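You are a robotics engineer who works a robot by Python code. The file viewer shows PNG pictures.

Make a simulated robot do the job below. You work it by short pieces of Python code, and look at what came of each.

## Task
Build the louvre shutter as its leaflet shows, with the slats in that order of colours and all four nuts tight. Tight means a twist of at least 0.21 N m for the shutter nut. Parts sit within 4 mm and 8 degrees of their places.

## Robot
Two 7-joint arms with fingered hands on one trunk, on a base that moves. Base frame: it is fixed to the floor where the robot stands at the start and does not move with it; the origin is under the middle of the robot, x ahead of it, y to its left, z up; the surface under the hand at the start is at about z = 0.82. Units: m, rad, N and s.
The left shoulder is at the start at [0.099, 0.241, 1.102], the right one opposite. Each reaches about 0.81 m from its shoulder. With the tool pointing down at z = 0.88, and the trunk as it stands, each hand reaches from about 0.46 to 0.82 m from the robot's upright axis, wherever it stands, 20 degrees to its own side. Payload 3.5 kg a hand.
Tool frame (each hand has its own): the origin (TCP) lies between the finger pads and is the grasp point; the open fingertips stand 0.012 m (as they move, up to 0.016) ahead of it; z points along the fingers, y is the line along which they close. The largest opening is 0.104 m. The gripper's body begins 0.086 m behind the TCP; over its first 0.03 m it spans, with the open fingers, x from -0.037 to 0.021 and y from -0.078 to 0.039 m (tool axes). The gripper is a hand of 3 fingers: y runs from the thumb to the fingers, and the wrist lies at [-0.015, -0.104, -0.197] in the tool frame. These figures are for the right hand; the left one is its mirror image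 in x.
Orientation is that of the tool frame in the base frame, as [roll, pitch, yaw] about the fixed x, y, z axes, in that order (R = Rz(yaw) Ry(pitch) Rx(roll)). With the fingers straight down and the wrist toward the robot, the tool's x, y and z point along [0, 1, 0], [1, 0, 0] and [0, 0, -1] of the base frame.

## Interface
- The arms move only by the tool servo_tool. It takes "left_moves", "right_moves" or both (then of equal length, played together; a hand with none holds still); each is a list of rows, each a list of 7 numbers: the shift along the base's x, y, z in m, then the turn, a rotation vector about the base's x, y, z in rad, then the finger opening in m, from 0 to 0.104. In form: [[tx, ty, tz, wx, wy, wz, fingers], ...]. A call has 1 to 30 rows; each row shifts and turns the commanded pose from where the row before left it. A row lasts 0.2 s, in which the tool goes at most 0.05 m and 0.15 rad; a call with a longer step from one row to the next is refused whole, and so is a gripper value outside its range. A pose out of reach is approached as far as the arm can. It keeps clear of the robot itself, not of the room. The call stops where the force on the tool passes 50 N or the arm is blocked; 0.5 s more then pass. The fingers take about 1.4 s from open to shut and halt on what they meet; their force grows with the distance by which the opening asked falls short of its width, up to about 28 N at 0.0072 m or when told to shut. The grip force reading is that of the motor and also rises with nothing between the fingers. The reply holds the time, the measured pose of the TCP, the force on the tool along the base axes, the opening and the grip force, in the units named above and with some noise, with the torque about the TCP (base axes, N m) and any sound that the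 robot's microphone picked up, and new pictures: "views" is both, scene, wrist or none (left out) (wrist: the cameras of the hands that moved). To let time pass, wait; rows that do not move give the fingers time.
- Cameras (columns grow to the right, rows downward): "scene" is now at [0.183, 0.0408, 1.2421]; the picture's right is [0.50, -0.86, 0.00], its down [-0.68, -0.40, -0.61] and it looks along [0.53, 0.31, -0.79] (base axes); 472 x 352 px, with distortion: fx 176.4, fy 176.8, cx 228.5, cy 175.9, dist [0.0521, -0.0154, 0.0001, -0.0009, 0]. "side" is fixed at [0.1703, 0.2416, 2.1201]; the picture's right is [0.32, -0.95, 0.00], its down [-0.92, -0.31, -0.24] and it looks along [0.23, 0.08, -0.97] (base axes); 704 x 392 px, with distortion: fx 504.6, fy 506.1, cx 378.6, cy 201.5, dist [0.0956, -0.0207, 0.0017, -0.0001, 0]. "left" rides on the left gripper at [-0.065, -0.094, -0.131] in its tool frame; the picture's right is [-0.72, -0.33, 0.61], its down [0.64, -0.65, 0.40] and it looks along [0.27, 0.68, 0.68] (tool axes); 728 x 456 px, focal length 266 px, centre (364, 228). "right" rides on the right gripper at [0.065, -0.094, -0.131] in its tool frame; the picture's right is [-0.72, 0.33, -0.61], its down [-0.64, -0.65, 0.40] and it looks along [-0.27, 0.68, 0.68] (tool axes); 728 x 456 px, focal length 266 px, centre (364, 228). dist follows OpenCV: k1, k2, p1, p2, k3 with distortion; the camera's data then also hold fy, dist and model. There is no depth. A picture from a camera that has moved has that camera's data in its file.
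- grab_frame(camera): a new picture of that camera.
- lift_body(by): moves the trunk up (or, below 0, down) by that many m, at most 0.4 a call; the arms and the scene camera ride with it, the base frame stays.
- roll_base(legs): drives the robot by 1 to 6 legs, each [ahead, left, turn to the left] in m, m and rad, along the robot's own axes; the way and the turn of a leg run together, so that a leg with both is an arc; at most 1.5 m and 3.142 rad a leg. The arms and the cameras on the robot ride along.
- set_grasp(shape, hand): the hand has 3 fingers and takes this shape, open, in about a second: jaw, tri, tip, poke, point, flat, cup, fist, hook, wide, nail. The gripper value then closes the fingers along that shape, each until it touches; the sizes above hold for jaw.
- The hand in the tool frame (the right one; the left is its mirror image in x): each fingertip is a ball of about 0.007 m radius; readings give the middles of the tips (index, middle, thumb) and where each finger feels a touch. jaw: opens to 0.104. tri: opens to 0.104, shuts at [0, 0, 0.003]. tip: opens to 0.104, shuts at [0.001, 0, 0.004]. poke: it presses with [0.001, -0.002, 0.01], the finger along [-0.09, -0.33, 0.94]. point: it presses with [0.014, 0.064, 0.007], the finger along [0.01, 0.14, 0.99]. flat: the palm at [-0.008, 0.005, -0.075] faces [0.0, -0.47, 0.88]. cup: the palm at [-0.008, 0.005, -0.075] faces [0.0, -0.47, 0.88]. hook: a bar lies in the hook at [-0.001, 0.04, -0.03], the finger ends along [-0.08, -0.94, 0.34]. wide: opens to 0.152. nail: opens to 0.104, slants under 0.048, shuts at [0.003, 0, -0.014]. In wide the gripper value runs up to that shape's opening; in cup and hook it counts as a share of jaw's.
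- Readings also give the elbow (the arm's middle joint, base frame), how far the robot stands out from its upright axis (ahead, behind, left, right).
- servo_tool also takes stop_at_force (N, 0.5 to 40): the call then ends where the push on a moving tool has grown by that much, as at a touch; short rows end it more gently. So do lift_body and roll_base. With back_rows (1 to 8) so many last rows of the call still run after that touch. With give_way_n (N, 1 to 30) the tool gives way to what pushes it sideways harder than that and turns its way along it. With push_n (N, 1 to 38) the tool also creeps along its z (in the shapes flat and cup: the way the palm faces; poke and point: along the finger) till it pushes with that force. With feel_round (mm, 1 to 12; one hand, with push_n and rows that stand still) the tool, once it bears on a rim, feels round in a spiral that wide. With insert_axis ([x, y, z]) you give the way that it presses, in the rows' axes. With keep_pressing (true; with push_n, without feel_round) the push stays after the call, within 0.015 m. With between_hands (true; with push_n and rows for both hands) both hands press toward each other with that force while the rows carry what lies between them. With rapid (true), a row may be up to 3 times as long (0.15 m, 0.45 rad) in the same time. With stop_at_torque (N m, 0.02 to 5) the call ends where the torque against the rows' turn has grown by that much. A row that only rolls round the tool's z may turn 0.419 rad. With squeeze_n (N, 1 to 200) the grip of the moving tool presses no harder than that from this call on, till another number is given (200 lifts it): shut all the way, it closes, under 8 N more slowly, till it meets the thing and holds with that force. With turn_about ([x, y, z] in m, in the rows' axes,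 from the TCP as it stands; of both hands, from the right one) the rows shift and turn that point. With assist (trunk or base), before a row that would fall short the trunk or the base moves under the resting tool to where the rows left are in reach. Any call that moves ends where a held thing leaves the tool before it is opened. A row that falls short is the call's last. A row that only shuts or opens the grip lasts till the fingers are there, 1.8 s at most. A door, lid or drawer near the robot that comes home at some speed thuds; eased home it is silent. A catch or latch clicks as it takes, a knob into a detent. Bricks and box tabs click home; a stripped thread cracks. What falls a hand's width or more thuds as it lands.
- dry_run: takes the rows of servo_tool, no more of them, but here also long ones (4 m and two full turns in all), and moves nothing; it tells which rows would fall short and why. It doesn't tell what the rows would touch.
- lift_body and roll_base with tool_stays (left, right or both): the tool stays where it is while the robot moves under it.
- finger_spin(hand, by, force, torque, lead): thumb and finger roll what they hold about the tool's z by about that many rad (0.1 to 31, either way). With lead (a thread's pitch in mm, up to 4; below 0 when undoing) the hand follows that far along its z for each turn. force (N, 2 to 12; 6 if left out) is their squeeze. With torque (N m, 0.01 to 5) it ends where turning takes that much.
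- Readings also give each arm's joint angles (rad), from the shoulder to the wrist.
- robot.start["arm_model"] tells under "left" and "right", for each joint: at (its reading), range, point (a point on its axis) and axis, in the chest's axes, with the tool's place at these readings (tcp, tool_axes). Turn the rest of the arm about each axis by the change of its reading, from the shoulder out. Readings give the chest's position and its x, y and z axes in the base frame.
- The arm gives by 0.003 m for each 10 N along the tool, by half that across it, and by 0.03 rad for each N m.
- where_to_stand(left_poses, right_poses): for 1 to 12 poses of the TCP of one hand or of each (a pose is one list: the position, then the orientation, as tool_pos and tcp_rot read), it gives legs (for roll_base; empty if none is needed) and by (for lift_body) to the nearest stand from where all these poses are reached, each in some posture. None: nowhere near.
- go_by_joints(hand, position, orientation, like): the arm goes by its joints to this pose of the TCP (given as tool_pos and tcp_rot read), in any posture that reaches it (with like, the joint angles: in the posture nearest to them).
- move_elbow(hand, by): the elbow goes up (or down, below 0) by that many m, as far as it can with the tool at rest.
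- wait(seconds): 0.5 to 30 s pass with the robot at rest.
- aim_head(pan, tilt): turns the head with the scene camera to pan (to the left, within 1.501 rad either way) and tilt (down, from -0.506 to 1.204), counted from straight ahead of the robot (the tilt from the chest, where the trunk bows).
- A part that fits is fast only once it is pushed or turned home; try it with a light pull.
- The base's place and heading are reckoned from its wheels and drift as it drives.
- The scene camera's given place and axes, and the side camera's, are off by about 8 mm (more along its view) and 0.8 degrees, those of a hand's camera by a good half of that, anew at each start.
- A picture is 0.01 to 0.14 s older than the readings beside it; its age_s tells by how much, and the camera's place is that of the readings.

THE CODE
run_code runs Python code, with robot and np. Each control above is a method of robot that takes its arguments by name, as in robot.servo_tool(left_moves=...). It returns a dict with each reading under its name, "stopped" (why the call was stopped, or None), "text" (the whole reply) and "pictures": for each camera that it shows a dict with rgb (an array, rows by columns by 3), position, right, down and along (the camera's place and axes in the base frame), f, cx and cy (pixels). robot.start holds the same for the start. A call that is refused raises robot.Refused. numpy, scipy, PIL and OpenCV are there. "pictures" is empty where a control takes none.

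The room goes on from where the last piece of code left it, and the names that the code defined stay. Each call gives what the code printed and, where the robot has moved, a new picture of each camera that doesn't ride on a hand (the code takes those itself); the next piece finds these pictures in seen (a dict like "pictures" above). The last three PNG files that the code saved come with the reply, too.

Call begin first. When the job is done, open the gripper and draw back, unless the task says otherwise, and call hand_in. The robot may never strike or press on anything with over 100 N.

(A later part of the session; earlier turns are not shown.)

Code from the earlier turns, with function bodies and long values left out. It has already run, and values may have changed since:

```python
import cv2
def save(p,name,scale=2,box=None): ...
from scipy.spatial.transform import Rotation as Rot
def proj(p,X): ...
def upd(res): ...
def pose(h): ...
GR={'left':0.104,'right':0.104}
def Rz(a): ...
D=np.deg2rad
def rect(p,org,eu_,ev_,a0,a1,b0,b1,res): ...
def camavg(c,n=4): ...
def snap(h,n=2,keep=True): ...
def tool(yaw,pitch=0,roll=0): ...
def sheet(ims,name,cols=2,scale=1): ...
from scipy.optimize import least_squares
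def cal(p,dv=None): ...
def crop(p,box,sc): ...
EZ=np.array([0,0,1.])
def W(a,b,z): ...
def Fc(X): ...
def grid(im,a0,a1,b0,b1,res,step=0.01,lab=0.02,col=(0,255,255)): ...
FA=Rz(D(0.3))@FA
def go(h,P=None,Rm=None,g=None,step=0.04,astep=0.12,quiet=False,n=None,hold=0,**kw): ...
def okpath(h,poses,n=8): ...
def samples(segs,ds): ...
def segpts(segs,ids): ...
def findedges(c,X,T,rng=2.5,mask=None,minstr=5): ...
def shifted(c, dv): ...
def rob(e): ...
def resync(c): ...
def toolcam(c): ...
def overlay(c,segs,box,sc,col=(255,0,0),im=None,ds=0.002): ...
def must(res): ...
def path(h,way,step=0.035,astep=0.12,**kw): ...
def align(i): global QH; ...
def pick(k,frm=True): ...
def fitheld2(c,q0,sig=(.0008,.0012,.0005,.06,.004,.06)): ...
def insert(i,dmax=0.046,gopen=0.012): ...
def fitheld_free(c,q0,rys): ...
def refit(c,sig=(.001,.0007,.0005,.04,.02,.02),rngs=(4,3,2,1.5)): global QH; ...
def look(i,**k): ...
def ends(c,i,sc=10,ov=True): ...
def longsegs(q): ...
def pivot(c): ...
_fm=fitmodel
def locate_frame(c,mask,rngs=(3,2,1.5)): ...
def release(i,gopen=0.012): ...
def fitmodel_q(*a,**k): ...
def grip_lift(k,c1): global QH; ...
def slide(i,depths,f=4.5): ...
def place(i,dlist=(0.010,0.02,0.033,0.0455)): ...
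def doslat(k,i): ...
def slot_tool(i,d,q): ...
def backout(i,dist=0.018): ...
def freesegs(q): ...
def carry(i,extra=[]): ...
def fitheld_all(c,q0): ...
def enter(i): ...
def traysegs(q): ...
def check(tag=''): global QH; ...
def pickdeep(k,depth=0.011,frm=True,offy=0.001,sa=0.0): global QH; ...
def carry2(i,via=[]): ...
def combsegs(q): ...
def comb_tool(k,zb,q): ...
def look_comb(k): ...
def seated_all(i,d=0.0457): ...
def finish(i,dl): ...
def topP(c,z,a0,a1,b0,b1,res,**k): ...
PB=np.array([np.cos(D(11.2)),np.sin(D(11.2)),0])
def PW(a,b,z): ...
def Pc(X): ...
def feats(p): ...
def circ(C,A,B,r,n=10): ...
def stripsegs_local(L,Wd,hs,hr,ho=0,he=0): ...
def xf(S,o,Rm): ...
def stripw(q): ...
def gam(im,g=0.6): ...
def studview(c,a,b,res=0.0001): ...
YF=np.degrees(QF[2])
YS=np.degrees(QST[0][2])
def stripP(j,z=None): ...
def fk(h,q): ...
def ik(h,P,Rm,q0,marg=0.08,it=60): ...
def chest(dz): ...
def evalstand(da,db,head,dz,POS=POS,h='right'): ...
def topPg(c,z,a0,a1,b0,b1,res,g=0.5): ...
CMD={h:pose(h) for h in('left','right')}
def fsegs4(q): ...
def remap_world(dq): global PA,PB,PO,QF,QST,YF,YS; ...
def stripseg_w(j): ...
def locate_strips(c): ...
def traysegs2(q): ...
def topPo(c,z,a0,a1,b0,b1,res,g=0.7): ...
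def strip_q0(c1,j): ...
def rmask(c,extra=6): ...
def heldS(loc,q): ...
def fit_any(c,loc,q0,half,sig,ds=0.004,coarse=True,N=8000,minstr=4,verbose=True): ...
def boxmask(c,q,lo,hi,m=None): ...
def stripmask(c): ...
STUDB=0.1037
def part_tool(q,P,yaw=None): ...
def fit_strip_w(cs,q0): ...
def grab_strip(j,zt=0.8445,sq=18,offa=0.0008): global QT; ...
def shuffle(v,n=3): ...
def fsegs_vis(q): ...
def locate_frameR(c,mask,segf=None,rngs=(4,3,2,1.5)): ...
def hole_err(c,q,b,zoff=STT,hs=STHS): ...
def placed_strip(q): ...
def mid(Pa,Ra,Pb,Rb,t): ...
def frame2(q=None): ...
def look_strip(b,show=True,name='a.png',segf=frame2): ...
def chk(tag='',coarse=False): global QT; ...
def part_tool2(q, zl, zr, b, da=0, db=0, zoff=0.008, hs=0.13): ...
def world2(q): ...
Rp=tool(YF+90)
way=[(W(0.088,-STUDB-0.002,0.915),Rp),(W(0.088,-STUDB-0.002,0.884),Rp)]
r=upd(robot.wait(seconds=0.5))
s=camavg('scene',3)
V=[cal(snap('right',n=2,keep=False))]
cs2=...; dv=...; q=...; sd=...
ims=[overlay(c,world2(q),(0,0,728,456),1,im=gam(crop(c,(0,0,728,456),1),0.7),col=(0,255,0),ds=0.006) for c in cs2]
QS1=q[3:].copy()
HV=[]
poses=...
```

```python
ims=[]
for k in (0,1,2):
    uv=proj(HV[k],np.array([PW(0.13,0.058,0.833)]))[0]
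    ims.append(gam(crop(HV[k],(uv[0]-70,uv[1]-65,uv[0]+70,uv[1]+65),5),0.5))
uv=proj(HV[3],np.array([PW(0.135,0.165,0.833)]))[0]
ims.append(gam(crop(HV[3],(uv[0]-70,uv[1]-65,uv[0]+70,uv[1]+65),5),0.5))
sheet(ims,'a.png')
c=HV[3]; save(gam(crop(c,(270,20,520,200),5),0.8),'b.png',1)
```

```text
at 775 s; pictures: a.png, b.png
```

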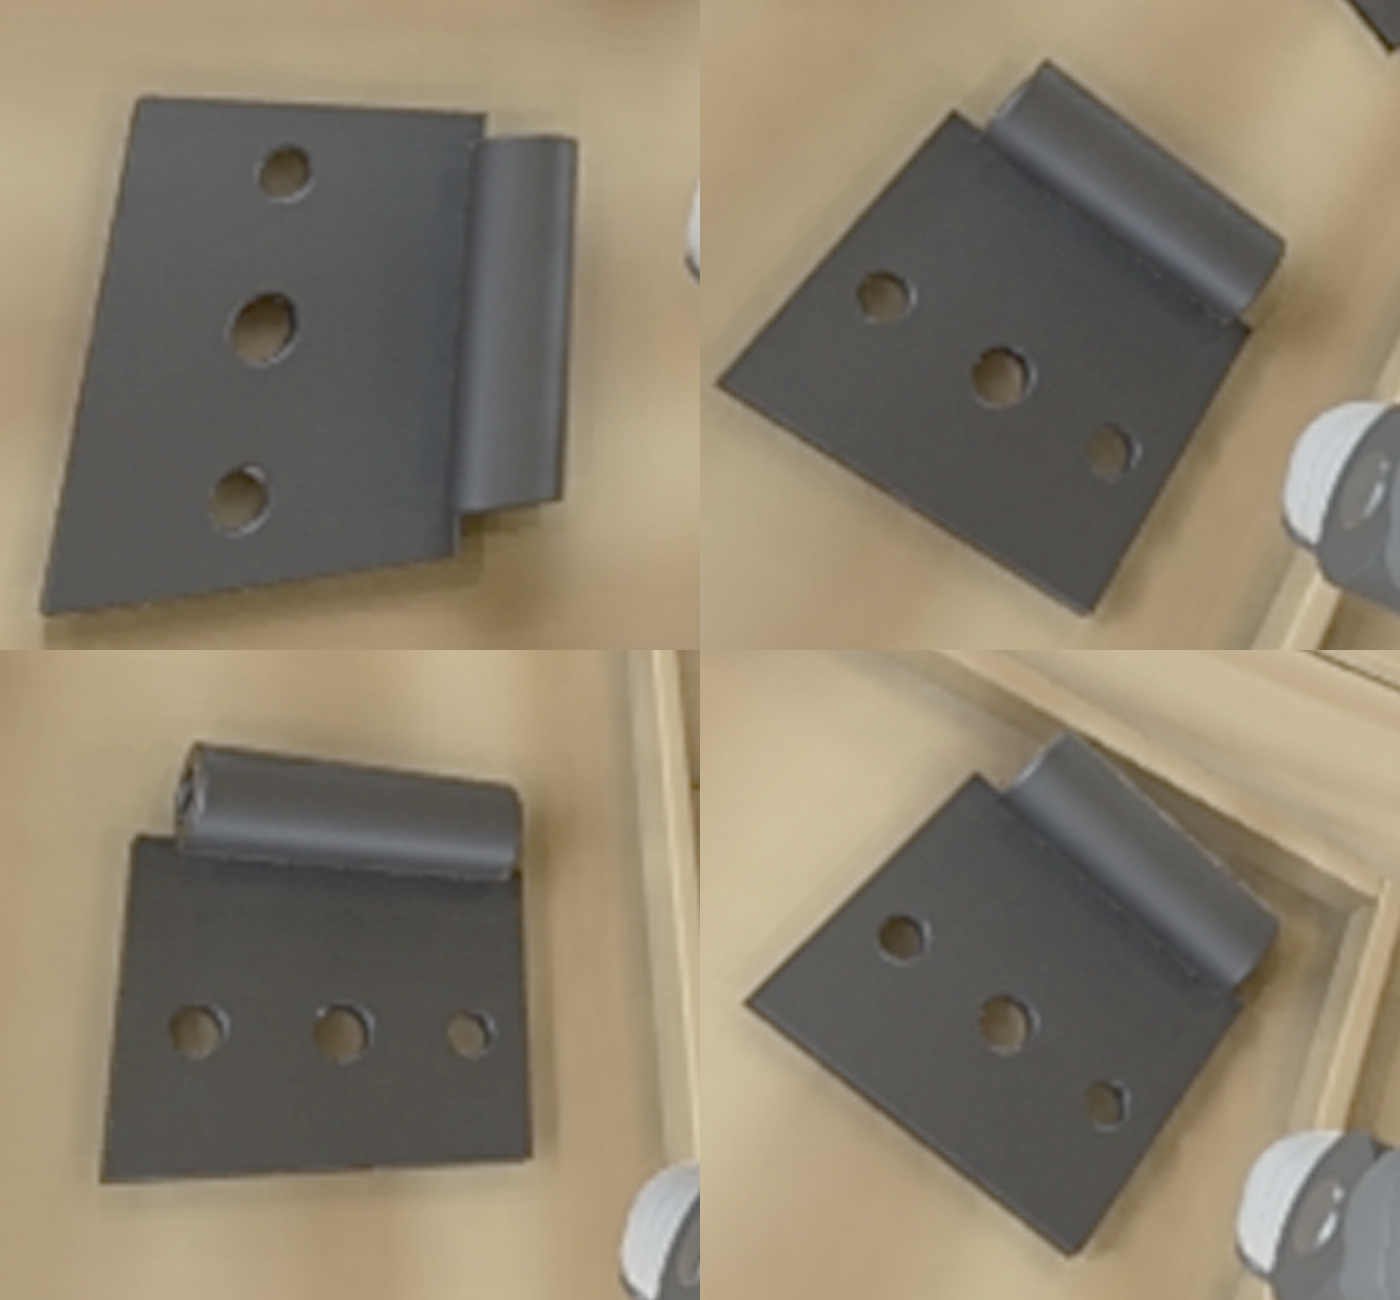

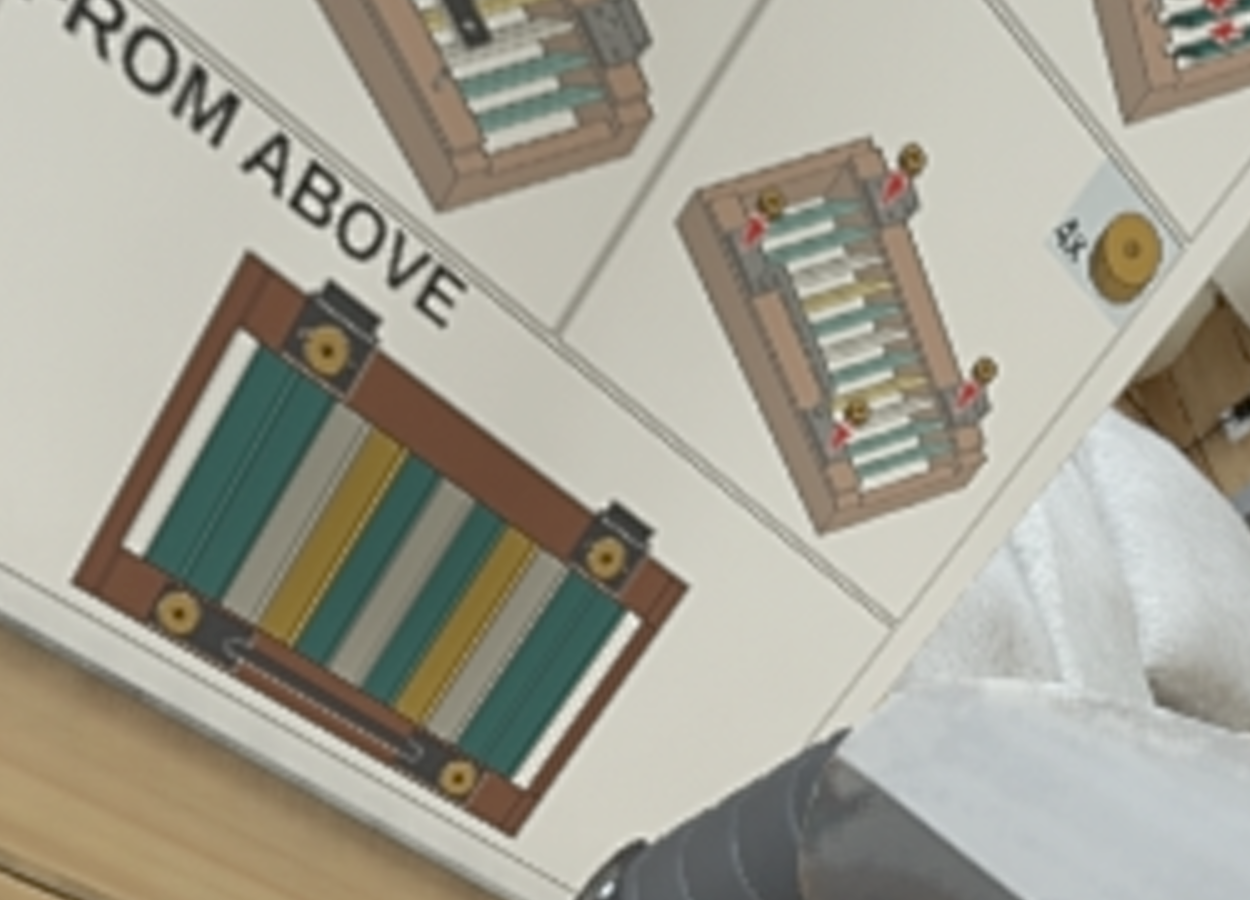

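```python
def fitv(segf,q0,qsig,cs,ds=0.002,vsig=(0.0008,0.001),rngs=(3,2,1.5),masks=None,pxs=0.4,verbose=True,minstr=4,wt=0.5):
    # segf(q,campos) -> segs ; view dependent
    q0=np.array(q0,float); qsig=np.array(qsig,float); nq=len(q0)
    sig=np.r_[qsig,np.tile([vsig[0]]*3+[vsig[1]]*3,len(cs))]; z=np.zeros(len(sig))
    if masks is None: masks=[rmask(c) for c in cs]
    for c in cs:
        if 'f32' not in c: c['f32']=cv2.GaussianBlur(c['rgb'].astype(np.float32),(0,0),0.5)
    ids=[samples(segf(q0,c['position']),ds) for c in cs]
    for rng in rngs:
        x=z*sig; obs=[]
        for k,c in enumerate(cs):
            X,T=segpts(segf(q0+x[:nq],c['position']),ids[k]); obs.append(findedges(shifted(c,x[nq+6*k:nq+6*k+6]),X,T,rng,masks[k],minstr))
        def res(z):
            x=z*sig; out=[]
            for k,(c,o) in enumerate(zip(cs,obs)):
                X,T=segpts(segf(q0+x[:nq],c['position']),ids[k])
                out.append(((proj(shifted(c,x[nq+6*k:nq+6*k+6]),X[o[0]])-o[1][o[0]])*o[2][o[0]]).sum(1))
            return out
        s=least_squares(lambda z:np.r_[wt*rob(np.concatenate(res(z))/pxs),z],z,max_nfev=12); z=s.x
    x=z*sig; sd=np.sqrt(np.diag(np.linalg.inv(s.jac.T@s.jac)))*sig; rr=res(z)
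    if verbose: print('n',[len(r_) for r_ in rr],'med',[round(float(np.median(np.abs(r_))),2) if len(r_) else None for r_ in rr])
    return q0+x[:nq],sd[:nq],[shifted(c,x[nq+6*k:nq+6*k+6]) for k,c in enumerate(cs)],x[nq:].reshape(-1,6)
# triangulate hole centres of the near hinge
pix={0:[(285,174),(263,328),(239,499)],1:[(886-700,296),(1004-700,376),(1114-700,452)],2:[(197,1031-650),(343,1033-650),(471,1033-650)]}
for j in range(3):
    L=[]
    for k in(0,1,2):
        uv=proj(HV[k],np.array([PW(0.13,0.058,0.833)]))[0]; L.append((HV[k],np.array(pix[k][j])/5+uv-[70,65]))
    A=np.zeros((3,3));b=np.zeros(3)
    for c,uv in L:
        d=c['along']+c['right']*(uv[0]-c['cx'])/c['f']+c['down']*(uv[1]-c['cy'])/c['f']; d/=np.linalg.norm(d); M=np.eye(3)-np.outer(d,d); A+=M;b+=M@c['position']
    print(Pc(np.linalg.solve(A,b))*1000)
```

```text
[111.6105  49.7712 830.8781]
[129.5231  49.5716 831.445 ]
[147.4059  49.6285 831.2685]
at 775 s; pictures: none, as the robot has not moved
```

```python
# hinge local frame: origin centre hole at plate top; x right (a), y to knuckle (b), z up
HP0=np.array([0.026,-0.0185,0.0255,0.0035,0.003,0.018,0.0305,0.003,0.0062,0.022,0.003])
def hinge_loc(hp,camloc,sil=True):
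    hw,y0,y1,r0,r1,hs,ky,kz,kr,kl,th=hp
    V=lambda *a:np.array(a,float); X=V(1,0,0);Y=V(0,1,0)
    S=[]
    # silhouette/top edges of the plate (bottom edge where the side faces the camera)
    zz=lambda vis:-th if vis else 0
    z=zz(camloc[1]<y0); S.append((V(-hw+.002,y0,z),V(hw-.002,y0,z)))
    for e in(-1,1):
        z=zz(e*camloc[0]>hw); S.append((V(e*hw,y0+.002,z),V(e*hw,y1-.002,z)))
    S+=circ(V(0,0,0),X,Y,r0,8)+circ(V(hs,0,0),X,Y,r1,8)+circ(V(-hs,0,0),X,Y,r1,8)
    if sil:
        d=V(camloc[1]-ky,camloc[2]-kz); L=np.linalg.norm(d); a0=np.arctan2(d[1],d[0]); da=np.arccos(kr/L)
        a=a0-da; S.append((V(-kl+.002,ky+kr*np.cos(a),kz+kr*np.sin(a)),V(kl-.002,ky+kr*np.cos(a),kz+kr*np.sin(a))))
        for e in(-1,1):
            # the end arc that lies against the background
            aa=np.linspace(a0-da+0.2,a0+0.5,5) if e*camloc[0]<kl else np.linspace(a0-da-0.2,a0-da-1.2,5)
            pts=[V(e*kl,ky+kr*np.cos(t),kz+kr*np.sin(t)) for t in aa]; S+=[(pts[i],pts[i+1]) for i in range(4)]
    return S
def hinge_w(q,hp,cam):
    o=np.array(q[:3]); Rm=Rz(q[3]-np.pi/2)
    return xf(hinge_loc(hp,Rm.T@(cam-o)),o,Rm)
yP=np.arctan2(PB[1],PB[0]); print(np.degrees(yP))
q0=np.r_[PW(0.1295,0.0497,0.831),yP,PW(0.1328,0.1575,0.831)[:2],yP-D(14),HP0]
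def two(q,cam): return hinge_w(q[:4],q[7:],cam)+hinge_w([q[4],q[5],q[2],q[6]],q[7:],cam)
q,sd,cs2,dv=fitv(two,q0,[.002,.002,.002,.03,.003,.003,.05]+[.001]*11,HV[:4],rngs=(4,3,2,1.5))
print(Pc(q[:3])*1000,np.degrees(q[3]-yP),Pc(np.r_[q[4:6],q[2]])*1000,np.degrees(q[6]-yP)); print((q[7:]*1000).round(2),(sd*1000).round(2)); print(dv*1000)
ims=[]
for k in range(4):
    uv=proj(HV[k],np.array([PW(0.13,0.058,0.833) if k<3 else PW(0.135,0.165,0.833)]))[0]; box=(uv[0]-70,uv[1]-65,uv[0]+70,uv[1]+65)
    ims.append(overlay(cs2[k],two(q,cs2[k]['position']),box,5,im=gam(crop(HV[k],box,5),0.5),ds=0.001))
sheet(ims,'a.png')
```

```text
11.435795785845608
n [196, 258, 267, 177] med [0.22, 0.1, 0.14, 0.14]
[129.4218  49.641  831.0128] 0.024345363016408467 [132.7212 157.0424 831.0128] -14.513513610137762
[ 26.78 -17.75  25.5    3.79   3.07  17.96  29.92   4.33   7.1   21.77   3.17] [0.44 0.41 1.14 2.   0.91 0.4  2.7  0.17 0.16 1.   0.09 0.06 0.13 0.46 0.37 0.47 0.15 0.3 ]
[[ 1.0163  0.6035  0.2929  0.0422 -0.4013  0.0763]
 [-0.0147 -0.5428  0.1223 -0.0621  0.2271 -0.2194]
 [-1.121   0.0476  0.066   0.0731 -0.0771 -0.0828]
 [ 0.1673 -0.1172 -0.4824 -0.0706  0.0015  0.3696]]
at 775 s; pictures: a.png
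```

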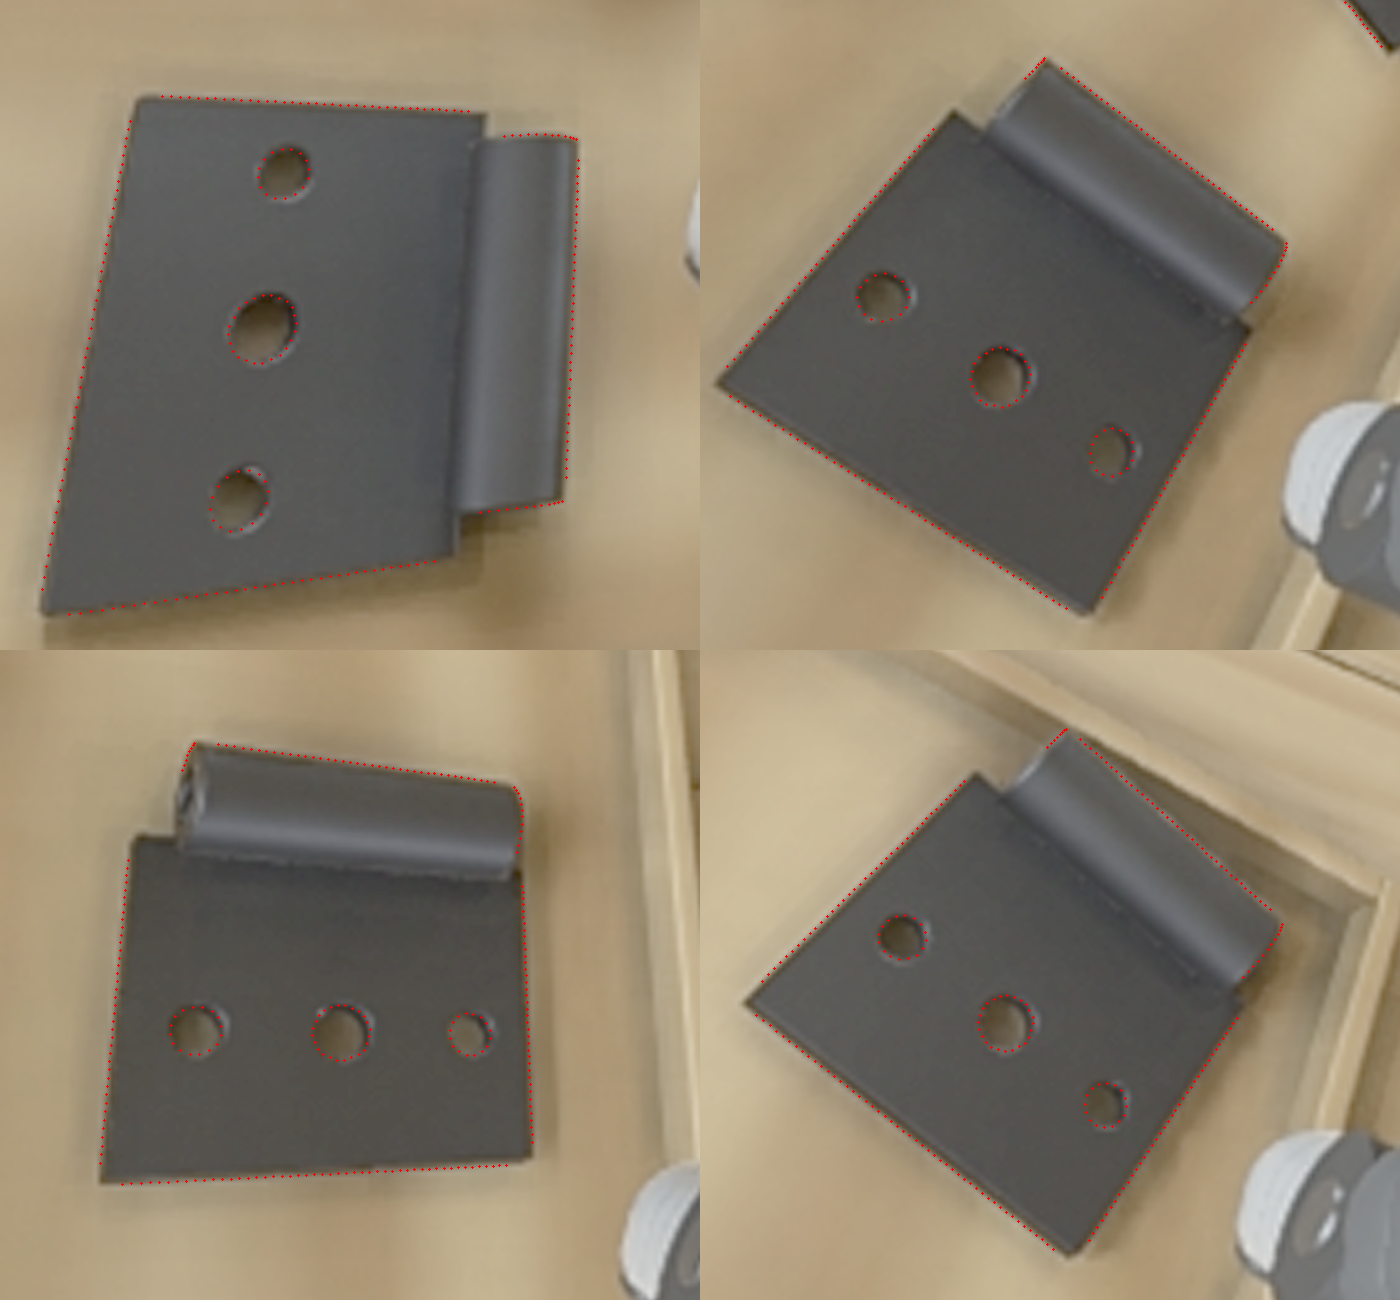

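```python
HP=q[7:].copy(); QH=[np.r_[q[:4]],np.r_[q[4],q[5],q[2],q[6]]]
s=robot.grab_frame(camera='scene')['pictures']['scene']; print(Fc(s['position']),s['along'])
for z in(1.0,1.04,1.08):
    for b in(-0.1,-0.05):
        print(z,b,okpath('right',[(PW(0.10,0.0,0.95),tool(YF+40)),(W(0.05,b,z),tool(YF+90))]))
```

```text
[ 0.0079 -0.2694  1.1759] [ 0.6383  0.1639 -0.7522]
1.0 -0.1 True
1.0 -0.05 True
1.04 -0.1 True
1.04 -0.05 True
1.08 -0.1 True
1.08 -0.05 True
at 775 s; pictures: scene, side
```

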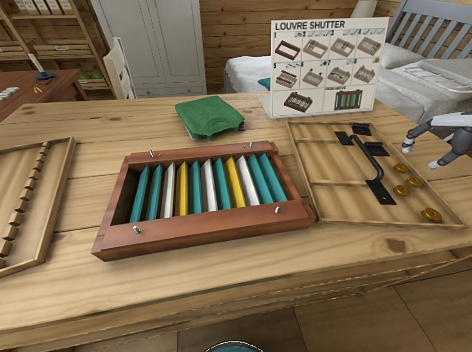

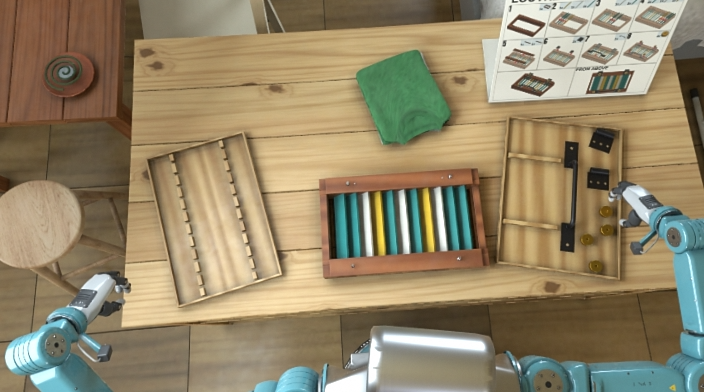

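```python
Rv=Rot.from_rotvec(-FA*D(33)).as_matrix()@tool(YF+90); print(Rv.T@(s['position']-W(0.01,-0.12,1.08)))
way=[(PW(0.12,-0.02,0.95),tool(YF+30)),(W(0.15,-0.03,1.04),tool(YF+90)),(W(0.01,-0.12,1.08),Rv)]
if okpath('right',way):
    GR['right']=0.014
    path('right',way,step=0.03)
    r=upd(robot.wait(seconds=1)); P,Rm=pose('right'); s=camavg('scene',4)
    print(r['right_fingertips'],r['right_gripper_width'])
    def side_view(s,P,Rm,x=0.0,res=0.00015):
        im=rect(s,P+x*Rm[:,0],Rm[:,1],-Rm[:,2],-0.09,0.07,-0.025,0.08,res)
        return grid(gam(im,0.7),-0.09,0.07,-0.025,0.08,res,step=0.005,lab=0.01)
    save(side_view(s,P,Rm),'a.png',1)
```

```text
[0.1776 0.0021 0.001 ]
[[0.0057, 0.0137, 0.0043], [-0.0106, 0.0136, 0.0042], [0.0001, -0.0152, 0.0024]] 0.0117
at 782 s; pictures: scene, side, a.png
```

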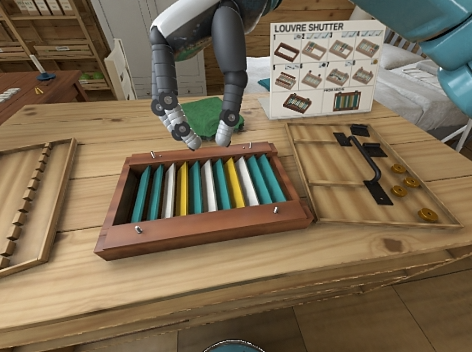

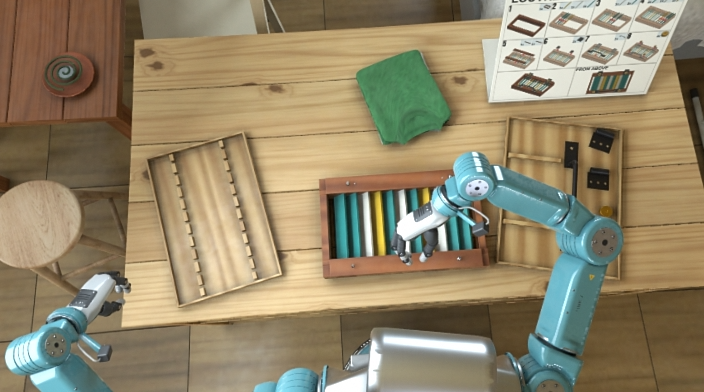

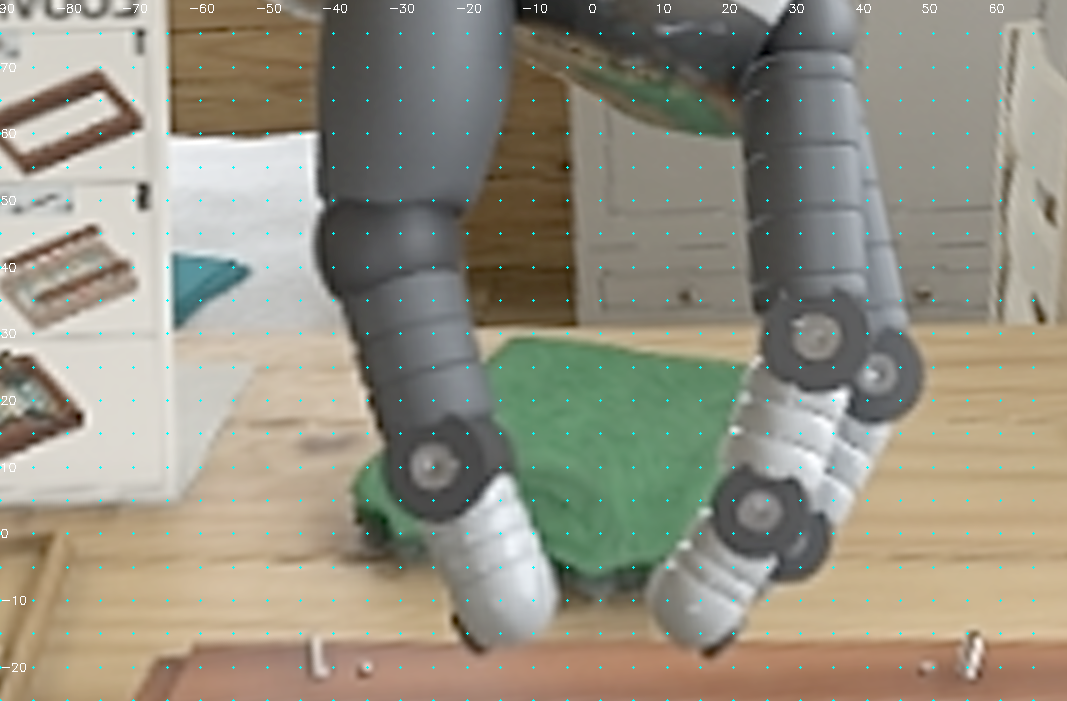

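```python
def hinge_tool(qh,offx=0.003,roll=4.0,dz=0.0):
    # tool pose gripping the barrel; hinge centre at tool x=+offx
    yaw=np.degrees(qh[3]); Rm=tool(yaw,pitch=roll)
    Rh=Rz(qh[3]-np.pi/2); B=np.array(qh[:3])+Rh@np.array([offx,HP[6],0])
    P=B.copy(); P[2]=qh[2]+0.0096+dz
    P-=(Rm@np.array([0,0,0.0035]))*[1,1,0]
    return P,Rm
P,Rm=hinge_tool(QH[0])
print('thumb bottom',(P+Rm@np.array([0,-0.0152,0.0024]))[2]-0.008,'finger bottom',(P+Rm@np.array([0,0.0137,0.0043]))[2]-0.007)
way=[(W(0.15,-0.03,1.04),tool(YF+90)),(PW(0.11,0.04,0.95),tool(YS+20)),(P+0.05*EZ,Rm),(P+0.016*EZ,Rm)]
GR['right']=0.022
path('right',way,step=0.025)
def locate_hinge(c,qh,verbose=False):
    q,sd,cs,dv=fitv(lambda q,cam:hinge_w(qh,HP,cam),[0],[1],[c],vsig=(0.0012,0.0012),rngs=(4,3,2,1.5),verbose=verbose); return cs[0],dv[0]
c,dv=locate_hinge(cal(snap('right',keep=False)),QH[0],True); print(dv*1000,resync(c))
box=(200,180,440,440); save(overlay(c,hinge_w(QH[0],HP,c['position']),box,4,im=gam(crop(c,box,4),0.5),ds=0.001),'a.png',1)
```

```text
thumb bottom 0.831278986911798 finger bottom 0.8283676531250991
n [117] med [0.09]
[ 0.5758 -0.3355  1.1037  0.0055  0.0361  0.0687] (array([-0.6,  1. , -1.5]), array([-1.2,  1. , -5.3]))
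at 790 s; pictures: scene, side, a.png
```

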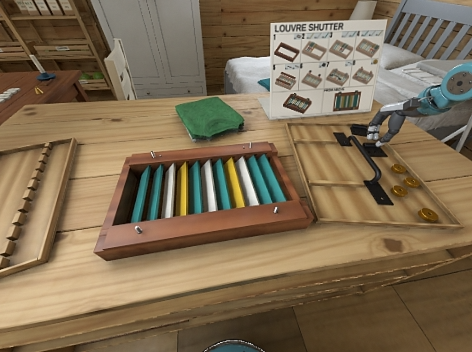

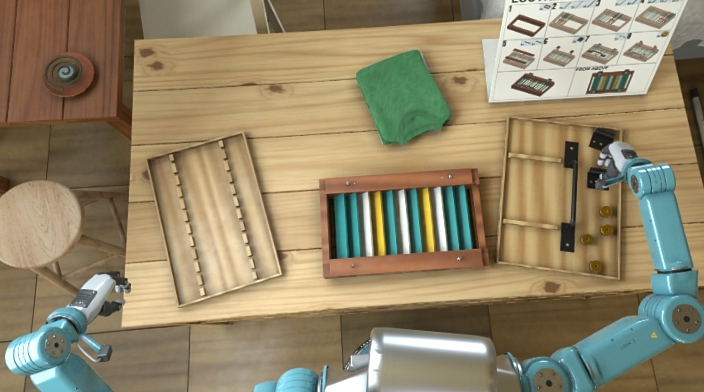

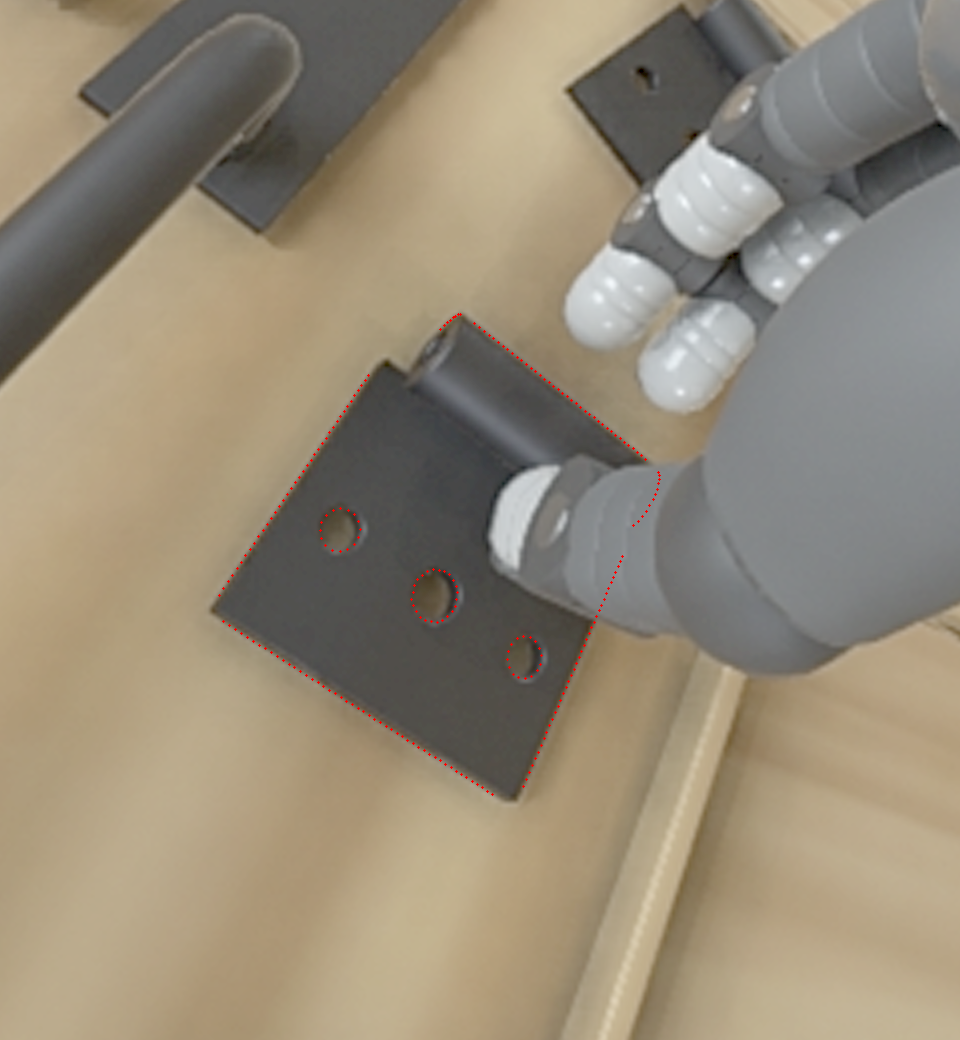

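```python
res=go('right',P+0.004*EZ,Rm,step=0.003,stop_at_force=2)
c,dv=locate_hinge(cal(snap('right',keep=False)),QH[0],True); print(dv*1000,resync(c))
res=go('right',P-0.0015*EZ,Rm,step=0.001,stop_at_force=1.5)
c,dv=locate_hinge(cal(snap('right',keep=False)),QH[0],True); print(dv*1000,resync(c),(c['tcp']-P)*1000,c['state']['right_mean force'],c['state'].get('right_touch'))
box=(200,180,440,440); save(overlay(c,hinge_w(QH[0],HP,c['position']),box,4,im=gam(crop(c,box,4),0.5),ds=0.001),'a.png',1)
```

```text
right t 791.4 pos [ 0.7355 -0.1813  0.8446] err mm [ 0.4 -0.6 -0. ] mrad [-1.  3.  6.] F [-0.5, -0.9, 0.5] w 0.019 gf 0.0 | stop: None 
n [124] med [0.13]
[ 0.2638  0.2328  0.61    0.1014 -0.0413 -0.1314] (array([ 1.2, -0.4,  0.6]), array([-1.9,  2.2,  5.4]))
right t 793.9 pos [ 0.7349 -0.1797  0.841 ] err mm [-0.2  1.   1.9] mrad [ 0.  3. -3.] F [0.5, -0.4, -0.3] w 0.0231 gf 0.1 | stop: stopped in row 7 (right hand): the force on the tool changed by as much as was asked; the commanded pose now lies on the row's line, as far along as the tool got 
n [112] med [0.09]
[ 0.2834 -0.5763  0.5973  0.024   0.0131 -0.025 ] (array([ 0.4, -0.6,  0.5]), array([-0.9, -0.9, -0.5])) [0.1745 0.4065 0.9286] [-0.46, -0.13, 0.18] None
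at 794 s; pictures: scene, side, a.png
```

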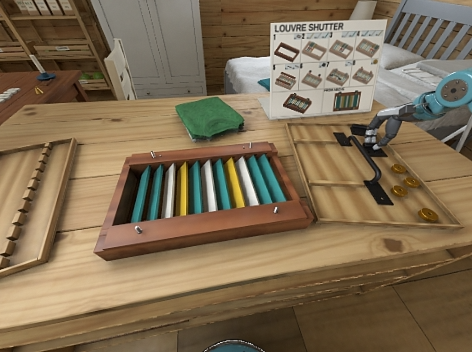

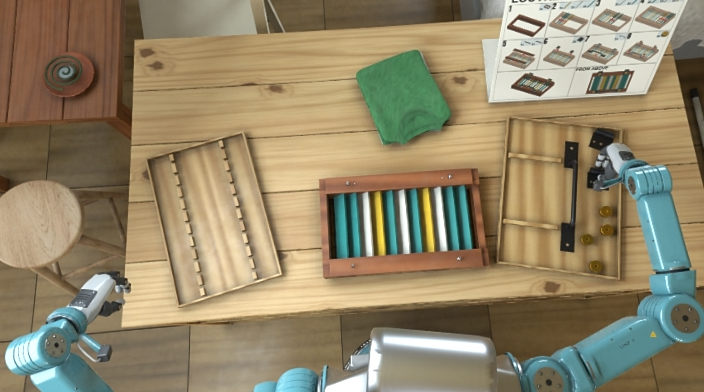

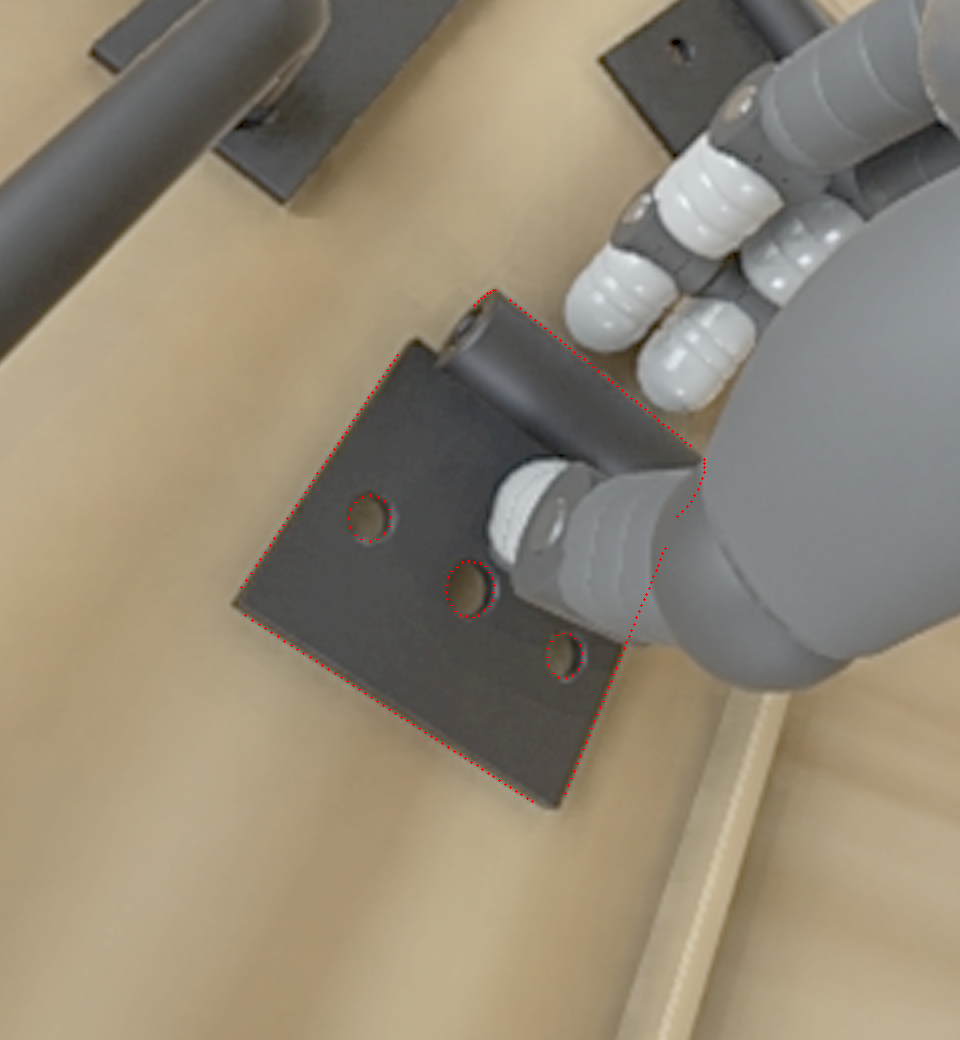

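```python
def hinge_q0(c,qh):
    return np.r_[c['R'].T@(np.array(qh[:3])-c['tcp']),Rot.from_matrix(c['R'].T@Rz(qh[3]-np.pi/2)@RH0.T).as_rotvec()]
RH0=np.array([[-1,0,0],[0,1,0],[0,0,-1.]])   # hinge axes in the tool frame, nominal
def hinge_t(q,cam):
    o=np.array(q[:3]); Rm=Rot.from_rotvec(q[3:6]).as_matrix()@RH0
    return xf(hinge_loc(HP,Rm.T@(cam-o)),o,Rm)
def tmask(c):
    m=np.full((456,728),255,np.uint8)
    tips=np.array(c['state']['right_fingertips']); ct=toolcam(c); uv=proj(ct,tips)
    cv2.fillPoly(m,[np.array([(385,195),(425,160),(455,148),(728,195),(728,456),(630,456),(495,318),(410,358),(385,358),(362,345),(366,300),(378,265)],np.int32)],0)
    for k_,(u,v) in enumerate(uv):
        if k_<2: cv2.line(m,(int(u),int(v)),(420,205),0,28)
        else: cv2.line(m,(int(u),int(v)),(385,328),0,34)
    return m
def chkH(tag='',show=None):
    global QG
    c=cal(snap('right',n=2,keep=False)); ct=toolcam(c)
    QG,sd,_,_=fitv(hinge_t,QG,[.002,.002,.002,.1,.05,.05],[ct],vsig=(1e-6,1e-6),rngs=(6,4,2.5,1.5),masks=[tmask(c)],verbose=False)
    s=c['state']; print(tag,s['t'],(QG*1000).round(1),'sd',(sd*1000).round(1),s['right_gripper_width'],s['right_finger_force'],s['right_mean force'],s.get('right_touch'))
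    if show:
        box=(220,200,440,420); save(overlay(ct,hinge_t(QG,ct['position']),box,4,im=gam(crop(c,box,4),0.5),ds=0.001),show,1)
    return c
QG=hinge_q0(c,QH[0]); print(QG*1000)
res=go('right',P,Rm,step=0.001)
res=must(go('right',g=0.0,hold=4,squeeze_n=200)); print(res['right_fingertips'])
c=chkH('grip','a.png')
```

```text
[  2.5356 -29.5923  12.6858 -71.8572  -0.071   -3.3271]
right t 795.3 pos [ 0.7348 -0.1804  0.8402] err mm [-0.3  0.3 -0.4] mrad [ 0.  3. -3.] F [-0.1, 0.6, 1.1] w 0.0217 gf 0.0 | stop: None 
right t 796.8 pos [ 0.736  -0.1802  0.8417] err mm [0.9 0.5 1.1] mrad [ 2. -6.  0.] F [0.25, 0.07, 3.13] w 0.0071 gf 5.1 | stop: None 
[[0.006, 0.0111, 0.0042], [-0.0111, 0.0124, 0.004], [0.0006, -0.0117, 0.0025]]
grip 797.3 [  3.5 -30.4  13.2 -70.   -5.4   5. ] sd [ 0.2  0.2  0.5 19.5 11.8  4.6] 0.0071 5.4 [1.33, 0.27, 2.9] [[0.0064, 0.0073, 0.0071], [-0.0105, 0.0065, 0.0058], [0.0012, -0.008, 0.0055]]
at 797 s; pictures: scene, side, a.png
```

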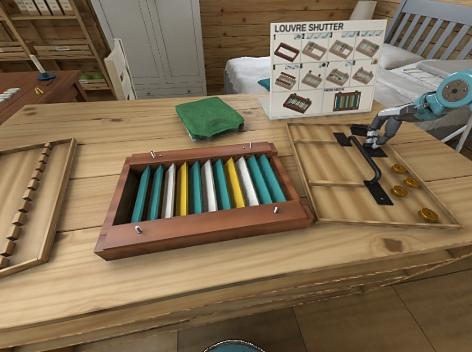

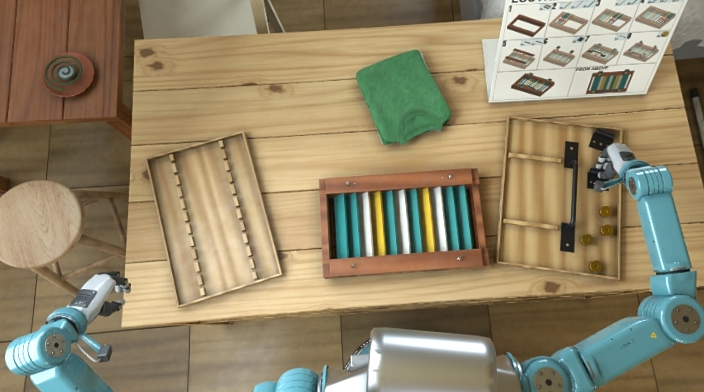

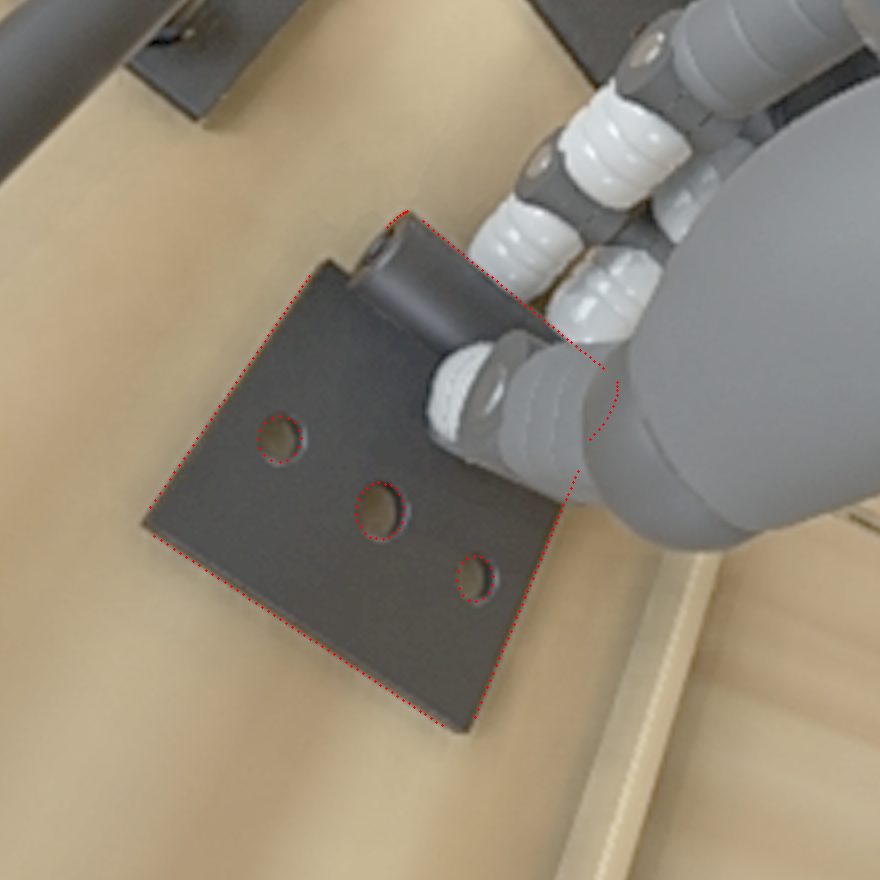

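```python
P0=CMD['right'][0]
res=go('right',P0+0.007*EZ,step=0.0015)
for i in range(4): c=chkH('up','a.png')
```

```text
right t 798.8 pos [ 0.7343 -0.1801  0.8465] err mm [-0.8  0.6 -1.1] mrad [ 2. -6.  0.] F [1.6, 1.0, 1.8] w 0.0062 gf 4.8 | stop: None 
up 799.3 [  3.6 -30.1  18.7 -58.9   1.7   4.4] sd [ 0.2  0.2  0.5 18.4 11.5  4.6] 0.0063 5.3 [1.07, 0.83, 2.49] [[0.0057, 0.0051, 0.0076], [-0.0113, 0.0049, 0.0078], [0.0006, -0.0022, 0.0066]]
up 799.8 [  3.5 -30.   19.1 -66.1  -4.1   4.2] sd [ 0.2  0.2  0.5 18.7 11.5  4.7] 0.0063 5.7 [0.73, 0.81, 2.67] [[0.0047, 0.0053, 0.0083], [-0.0106, 0.0051, 0.0083], [0.0007, -0.0024, 0.0057]]
up 800.3 [  3.5 -30.   19.1 -66.   -3.8   4.1] sd [ 0.2  0.2  0.5 18.3 11.3  4.6] 0.0063 5.3 [1.11, 0.14, 2.55] [[0.0046, 0.0047, 0.0078], [-0.0111, 0.0053, 0.0077], [0.001, -0.0027, 0.0058]]
up 800.8 [  3.5 -30.   19.1 -67.2  -4.2   4.3] sd [ 0.2  0.2  0.5 18.5 11.4  4.7] 0.0063 5.1 [0.98, 0.3, 2.57] [[0.0046, 0.0042, 0.0082], [-0.0107, 0.0052, 0.0079], [0.0009, -0.0025, 0.0057]]
at 801 s; pictures: scene, side, a.png
```

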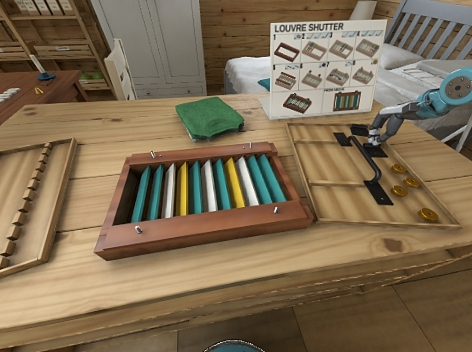

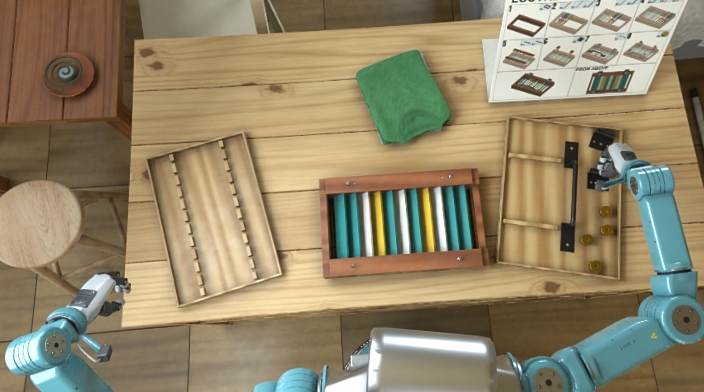

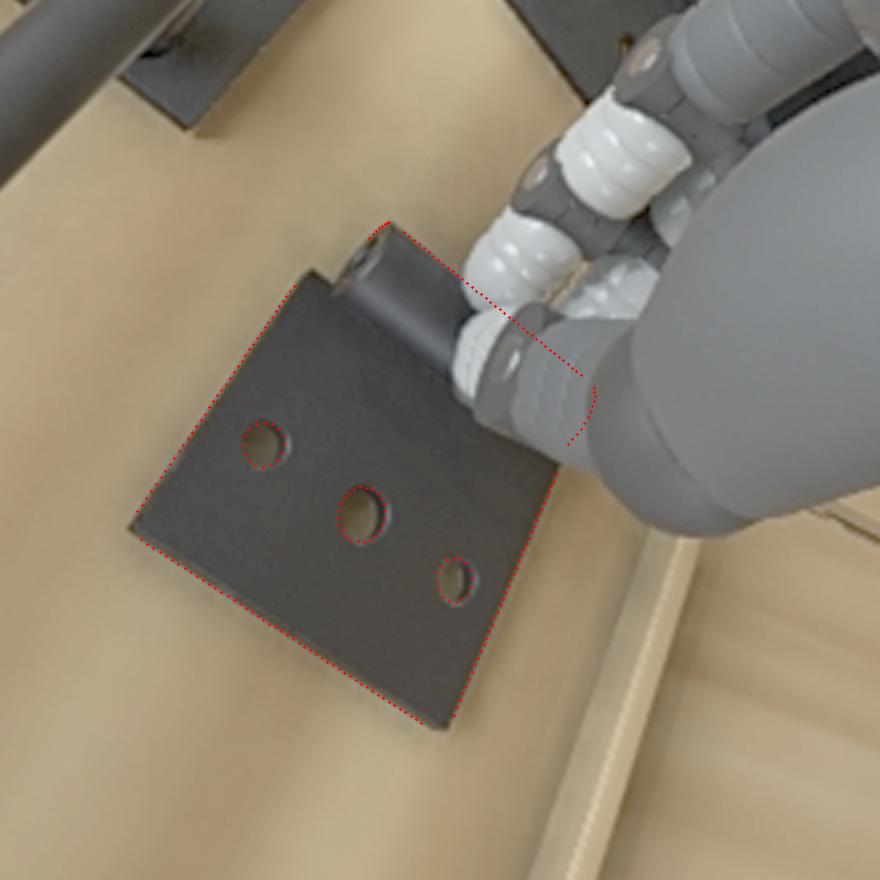

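```python
res=go('right',g=0.024,hold=2)
must(go('right',P+0.03*EZ,Rm,step=0.008,quiet=True))
way=[(PW(0.11,0.04,0.95),tool(YS+20)),(W(0.15,-0.03,1.04),tool(YF+90)),(W(0.01,-0.12,1.08),Rv)]
path('right',way,step=0.035)
def side_view(s,P,Rm,x=0.0,res=0.0002):
    im=rect(s,P+x*Rm[:,0]+0.0065*Rm[:,2]+0.0007*Rm[:,1],Rm[:,1],-Rm[:,2],-0.055,0.055,-0.02,0.06,res)
    return grid(gam(im,0.7),-0.055,0.055,-0.02,0.06,res,step=0.005,lab=0.01)
ims=[]
for shape,gs in(('tip',(0.03,)),('nail',(0.056,0.044,0.03,0.014,0.002))):
    r=upd(robot.set_grasp(shape=shape,hand='right')); print(r['text'][:200])
    for g in gs:
        r=go('right',g=g,hold=3,quiet=True); Pq,Rq=pose('right'); s=camavg('scene',3)
        print(shape,g,r['right_gripper_width'],r['right_fingertips']); ims.append(side_view(s,Pq,Rq))
        if g==0.014: cN=camavg('right',2)
sheet(ims,'a.png',cols=2); save(gam(crop(cN,(280,160,500,380),4),0.7),'b.png',1)
```

```text
right t 802.1 pos [ 0.7347 -0.1807  0.8481] err mm [-0.4 -0.   0.5] mrad [ 2. -4.  0.] F [0.15, -0.05, 0.88] w 0.023 gf 0.0 | stop: None 
t: 809.6
left_tool_pos: [0.0601, 0.7851, 0.9813]
left_tcp_rot: [-3.136, 0.003, 1.796]
left_force: [0.5, 0.5, -0.3]
left_moment: [0.0, 0.01, 0.0]
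left_gripper_width: 0.0101
left_finger_force: 0.0
left_
tip 0.03 0.0312 [[-0.0002, 0.0213, 0.004], [-0.0093, -0.0035, -0.0471], [-0.0001, -0.0235, 0.0031]]
t: 812.8
left_tool_pos: [0.0601, 0.785, 0.9813]
left_tcp_rot: [-3.136, 0.003, 1.796]
left_force: [-0.2, -0.4, -0.7]
left_moment: [-0.01, -0.01, 0.01]
left_gripper_width: 0.0101
left_finger_force: 0.1

nail 0.056 0.0557 [[0.0002, 0.0346, -0.0076], [-0.0093, -0.0035, -0.0471], [-0.0004, -0.0361, -0.0078]]
nail 0.044 0.0441 [[0.0008, 0.029, -0.0139], [-0.0093, -0.0035, -0.0471], [0.002, -0.03, -0.0155]]
nail 0.03 0.0305 [[0.002, 0.0223, -0.0138], [-0.0093, -0.0035, -0.0471], [0.0017, -0.0231, -0.0149]]
nail 0.014 0.0146 [[0.0031, 0.0139, -0.014], [-0.0093, -0.0035, -0.0471], [0.0035, -0.0147, -0.0155]]
nail 0.002 0.0001 [[0.0038, 0.0028, -0.0141], [-0.0091, -0.0043, -0.0523], [0.0027, -0.0055, -0.0151]]
at 821 s; pictures: scene, side, a.png, b.png
```

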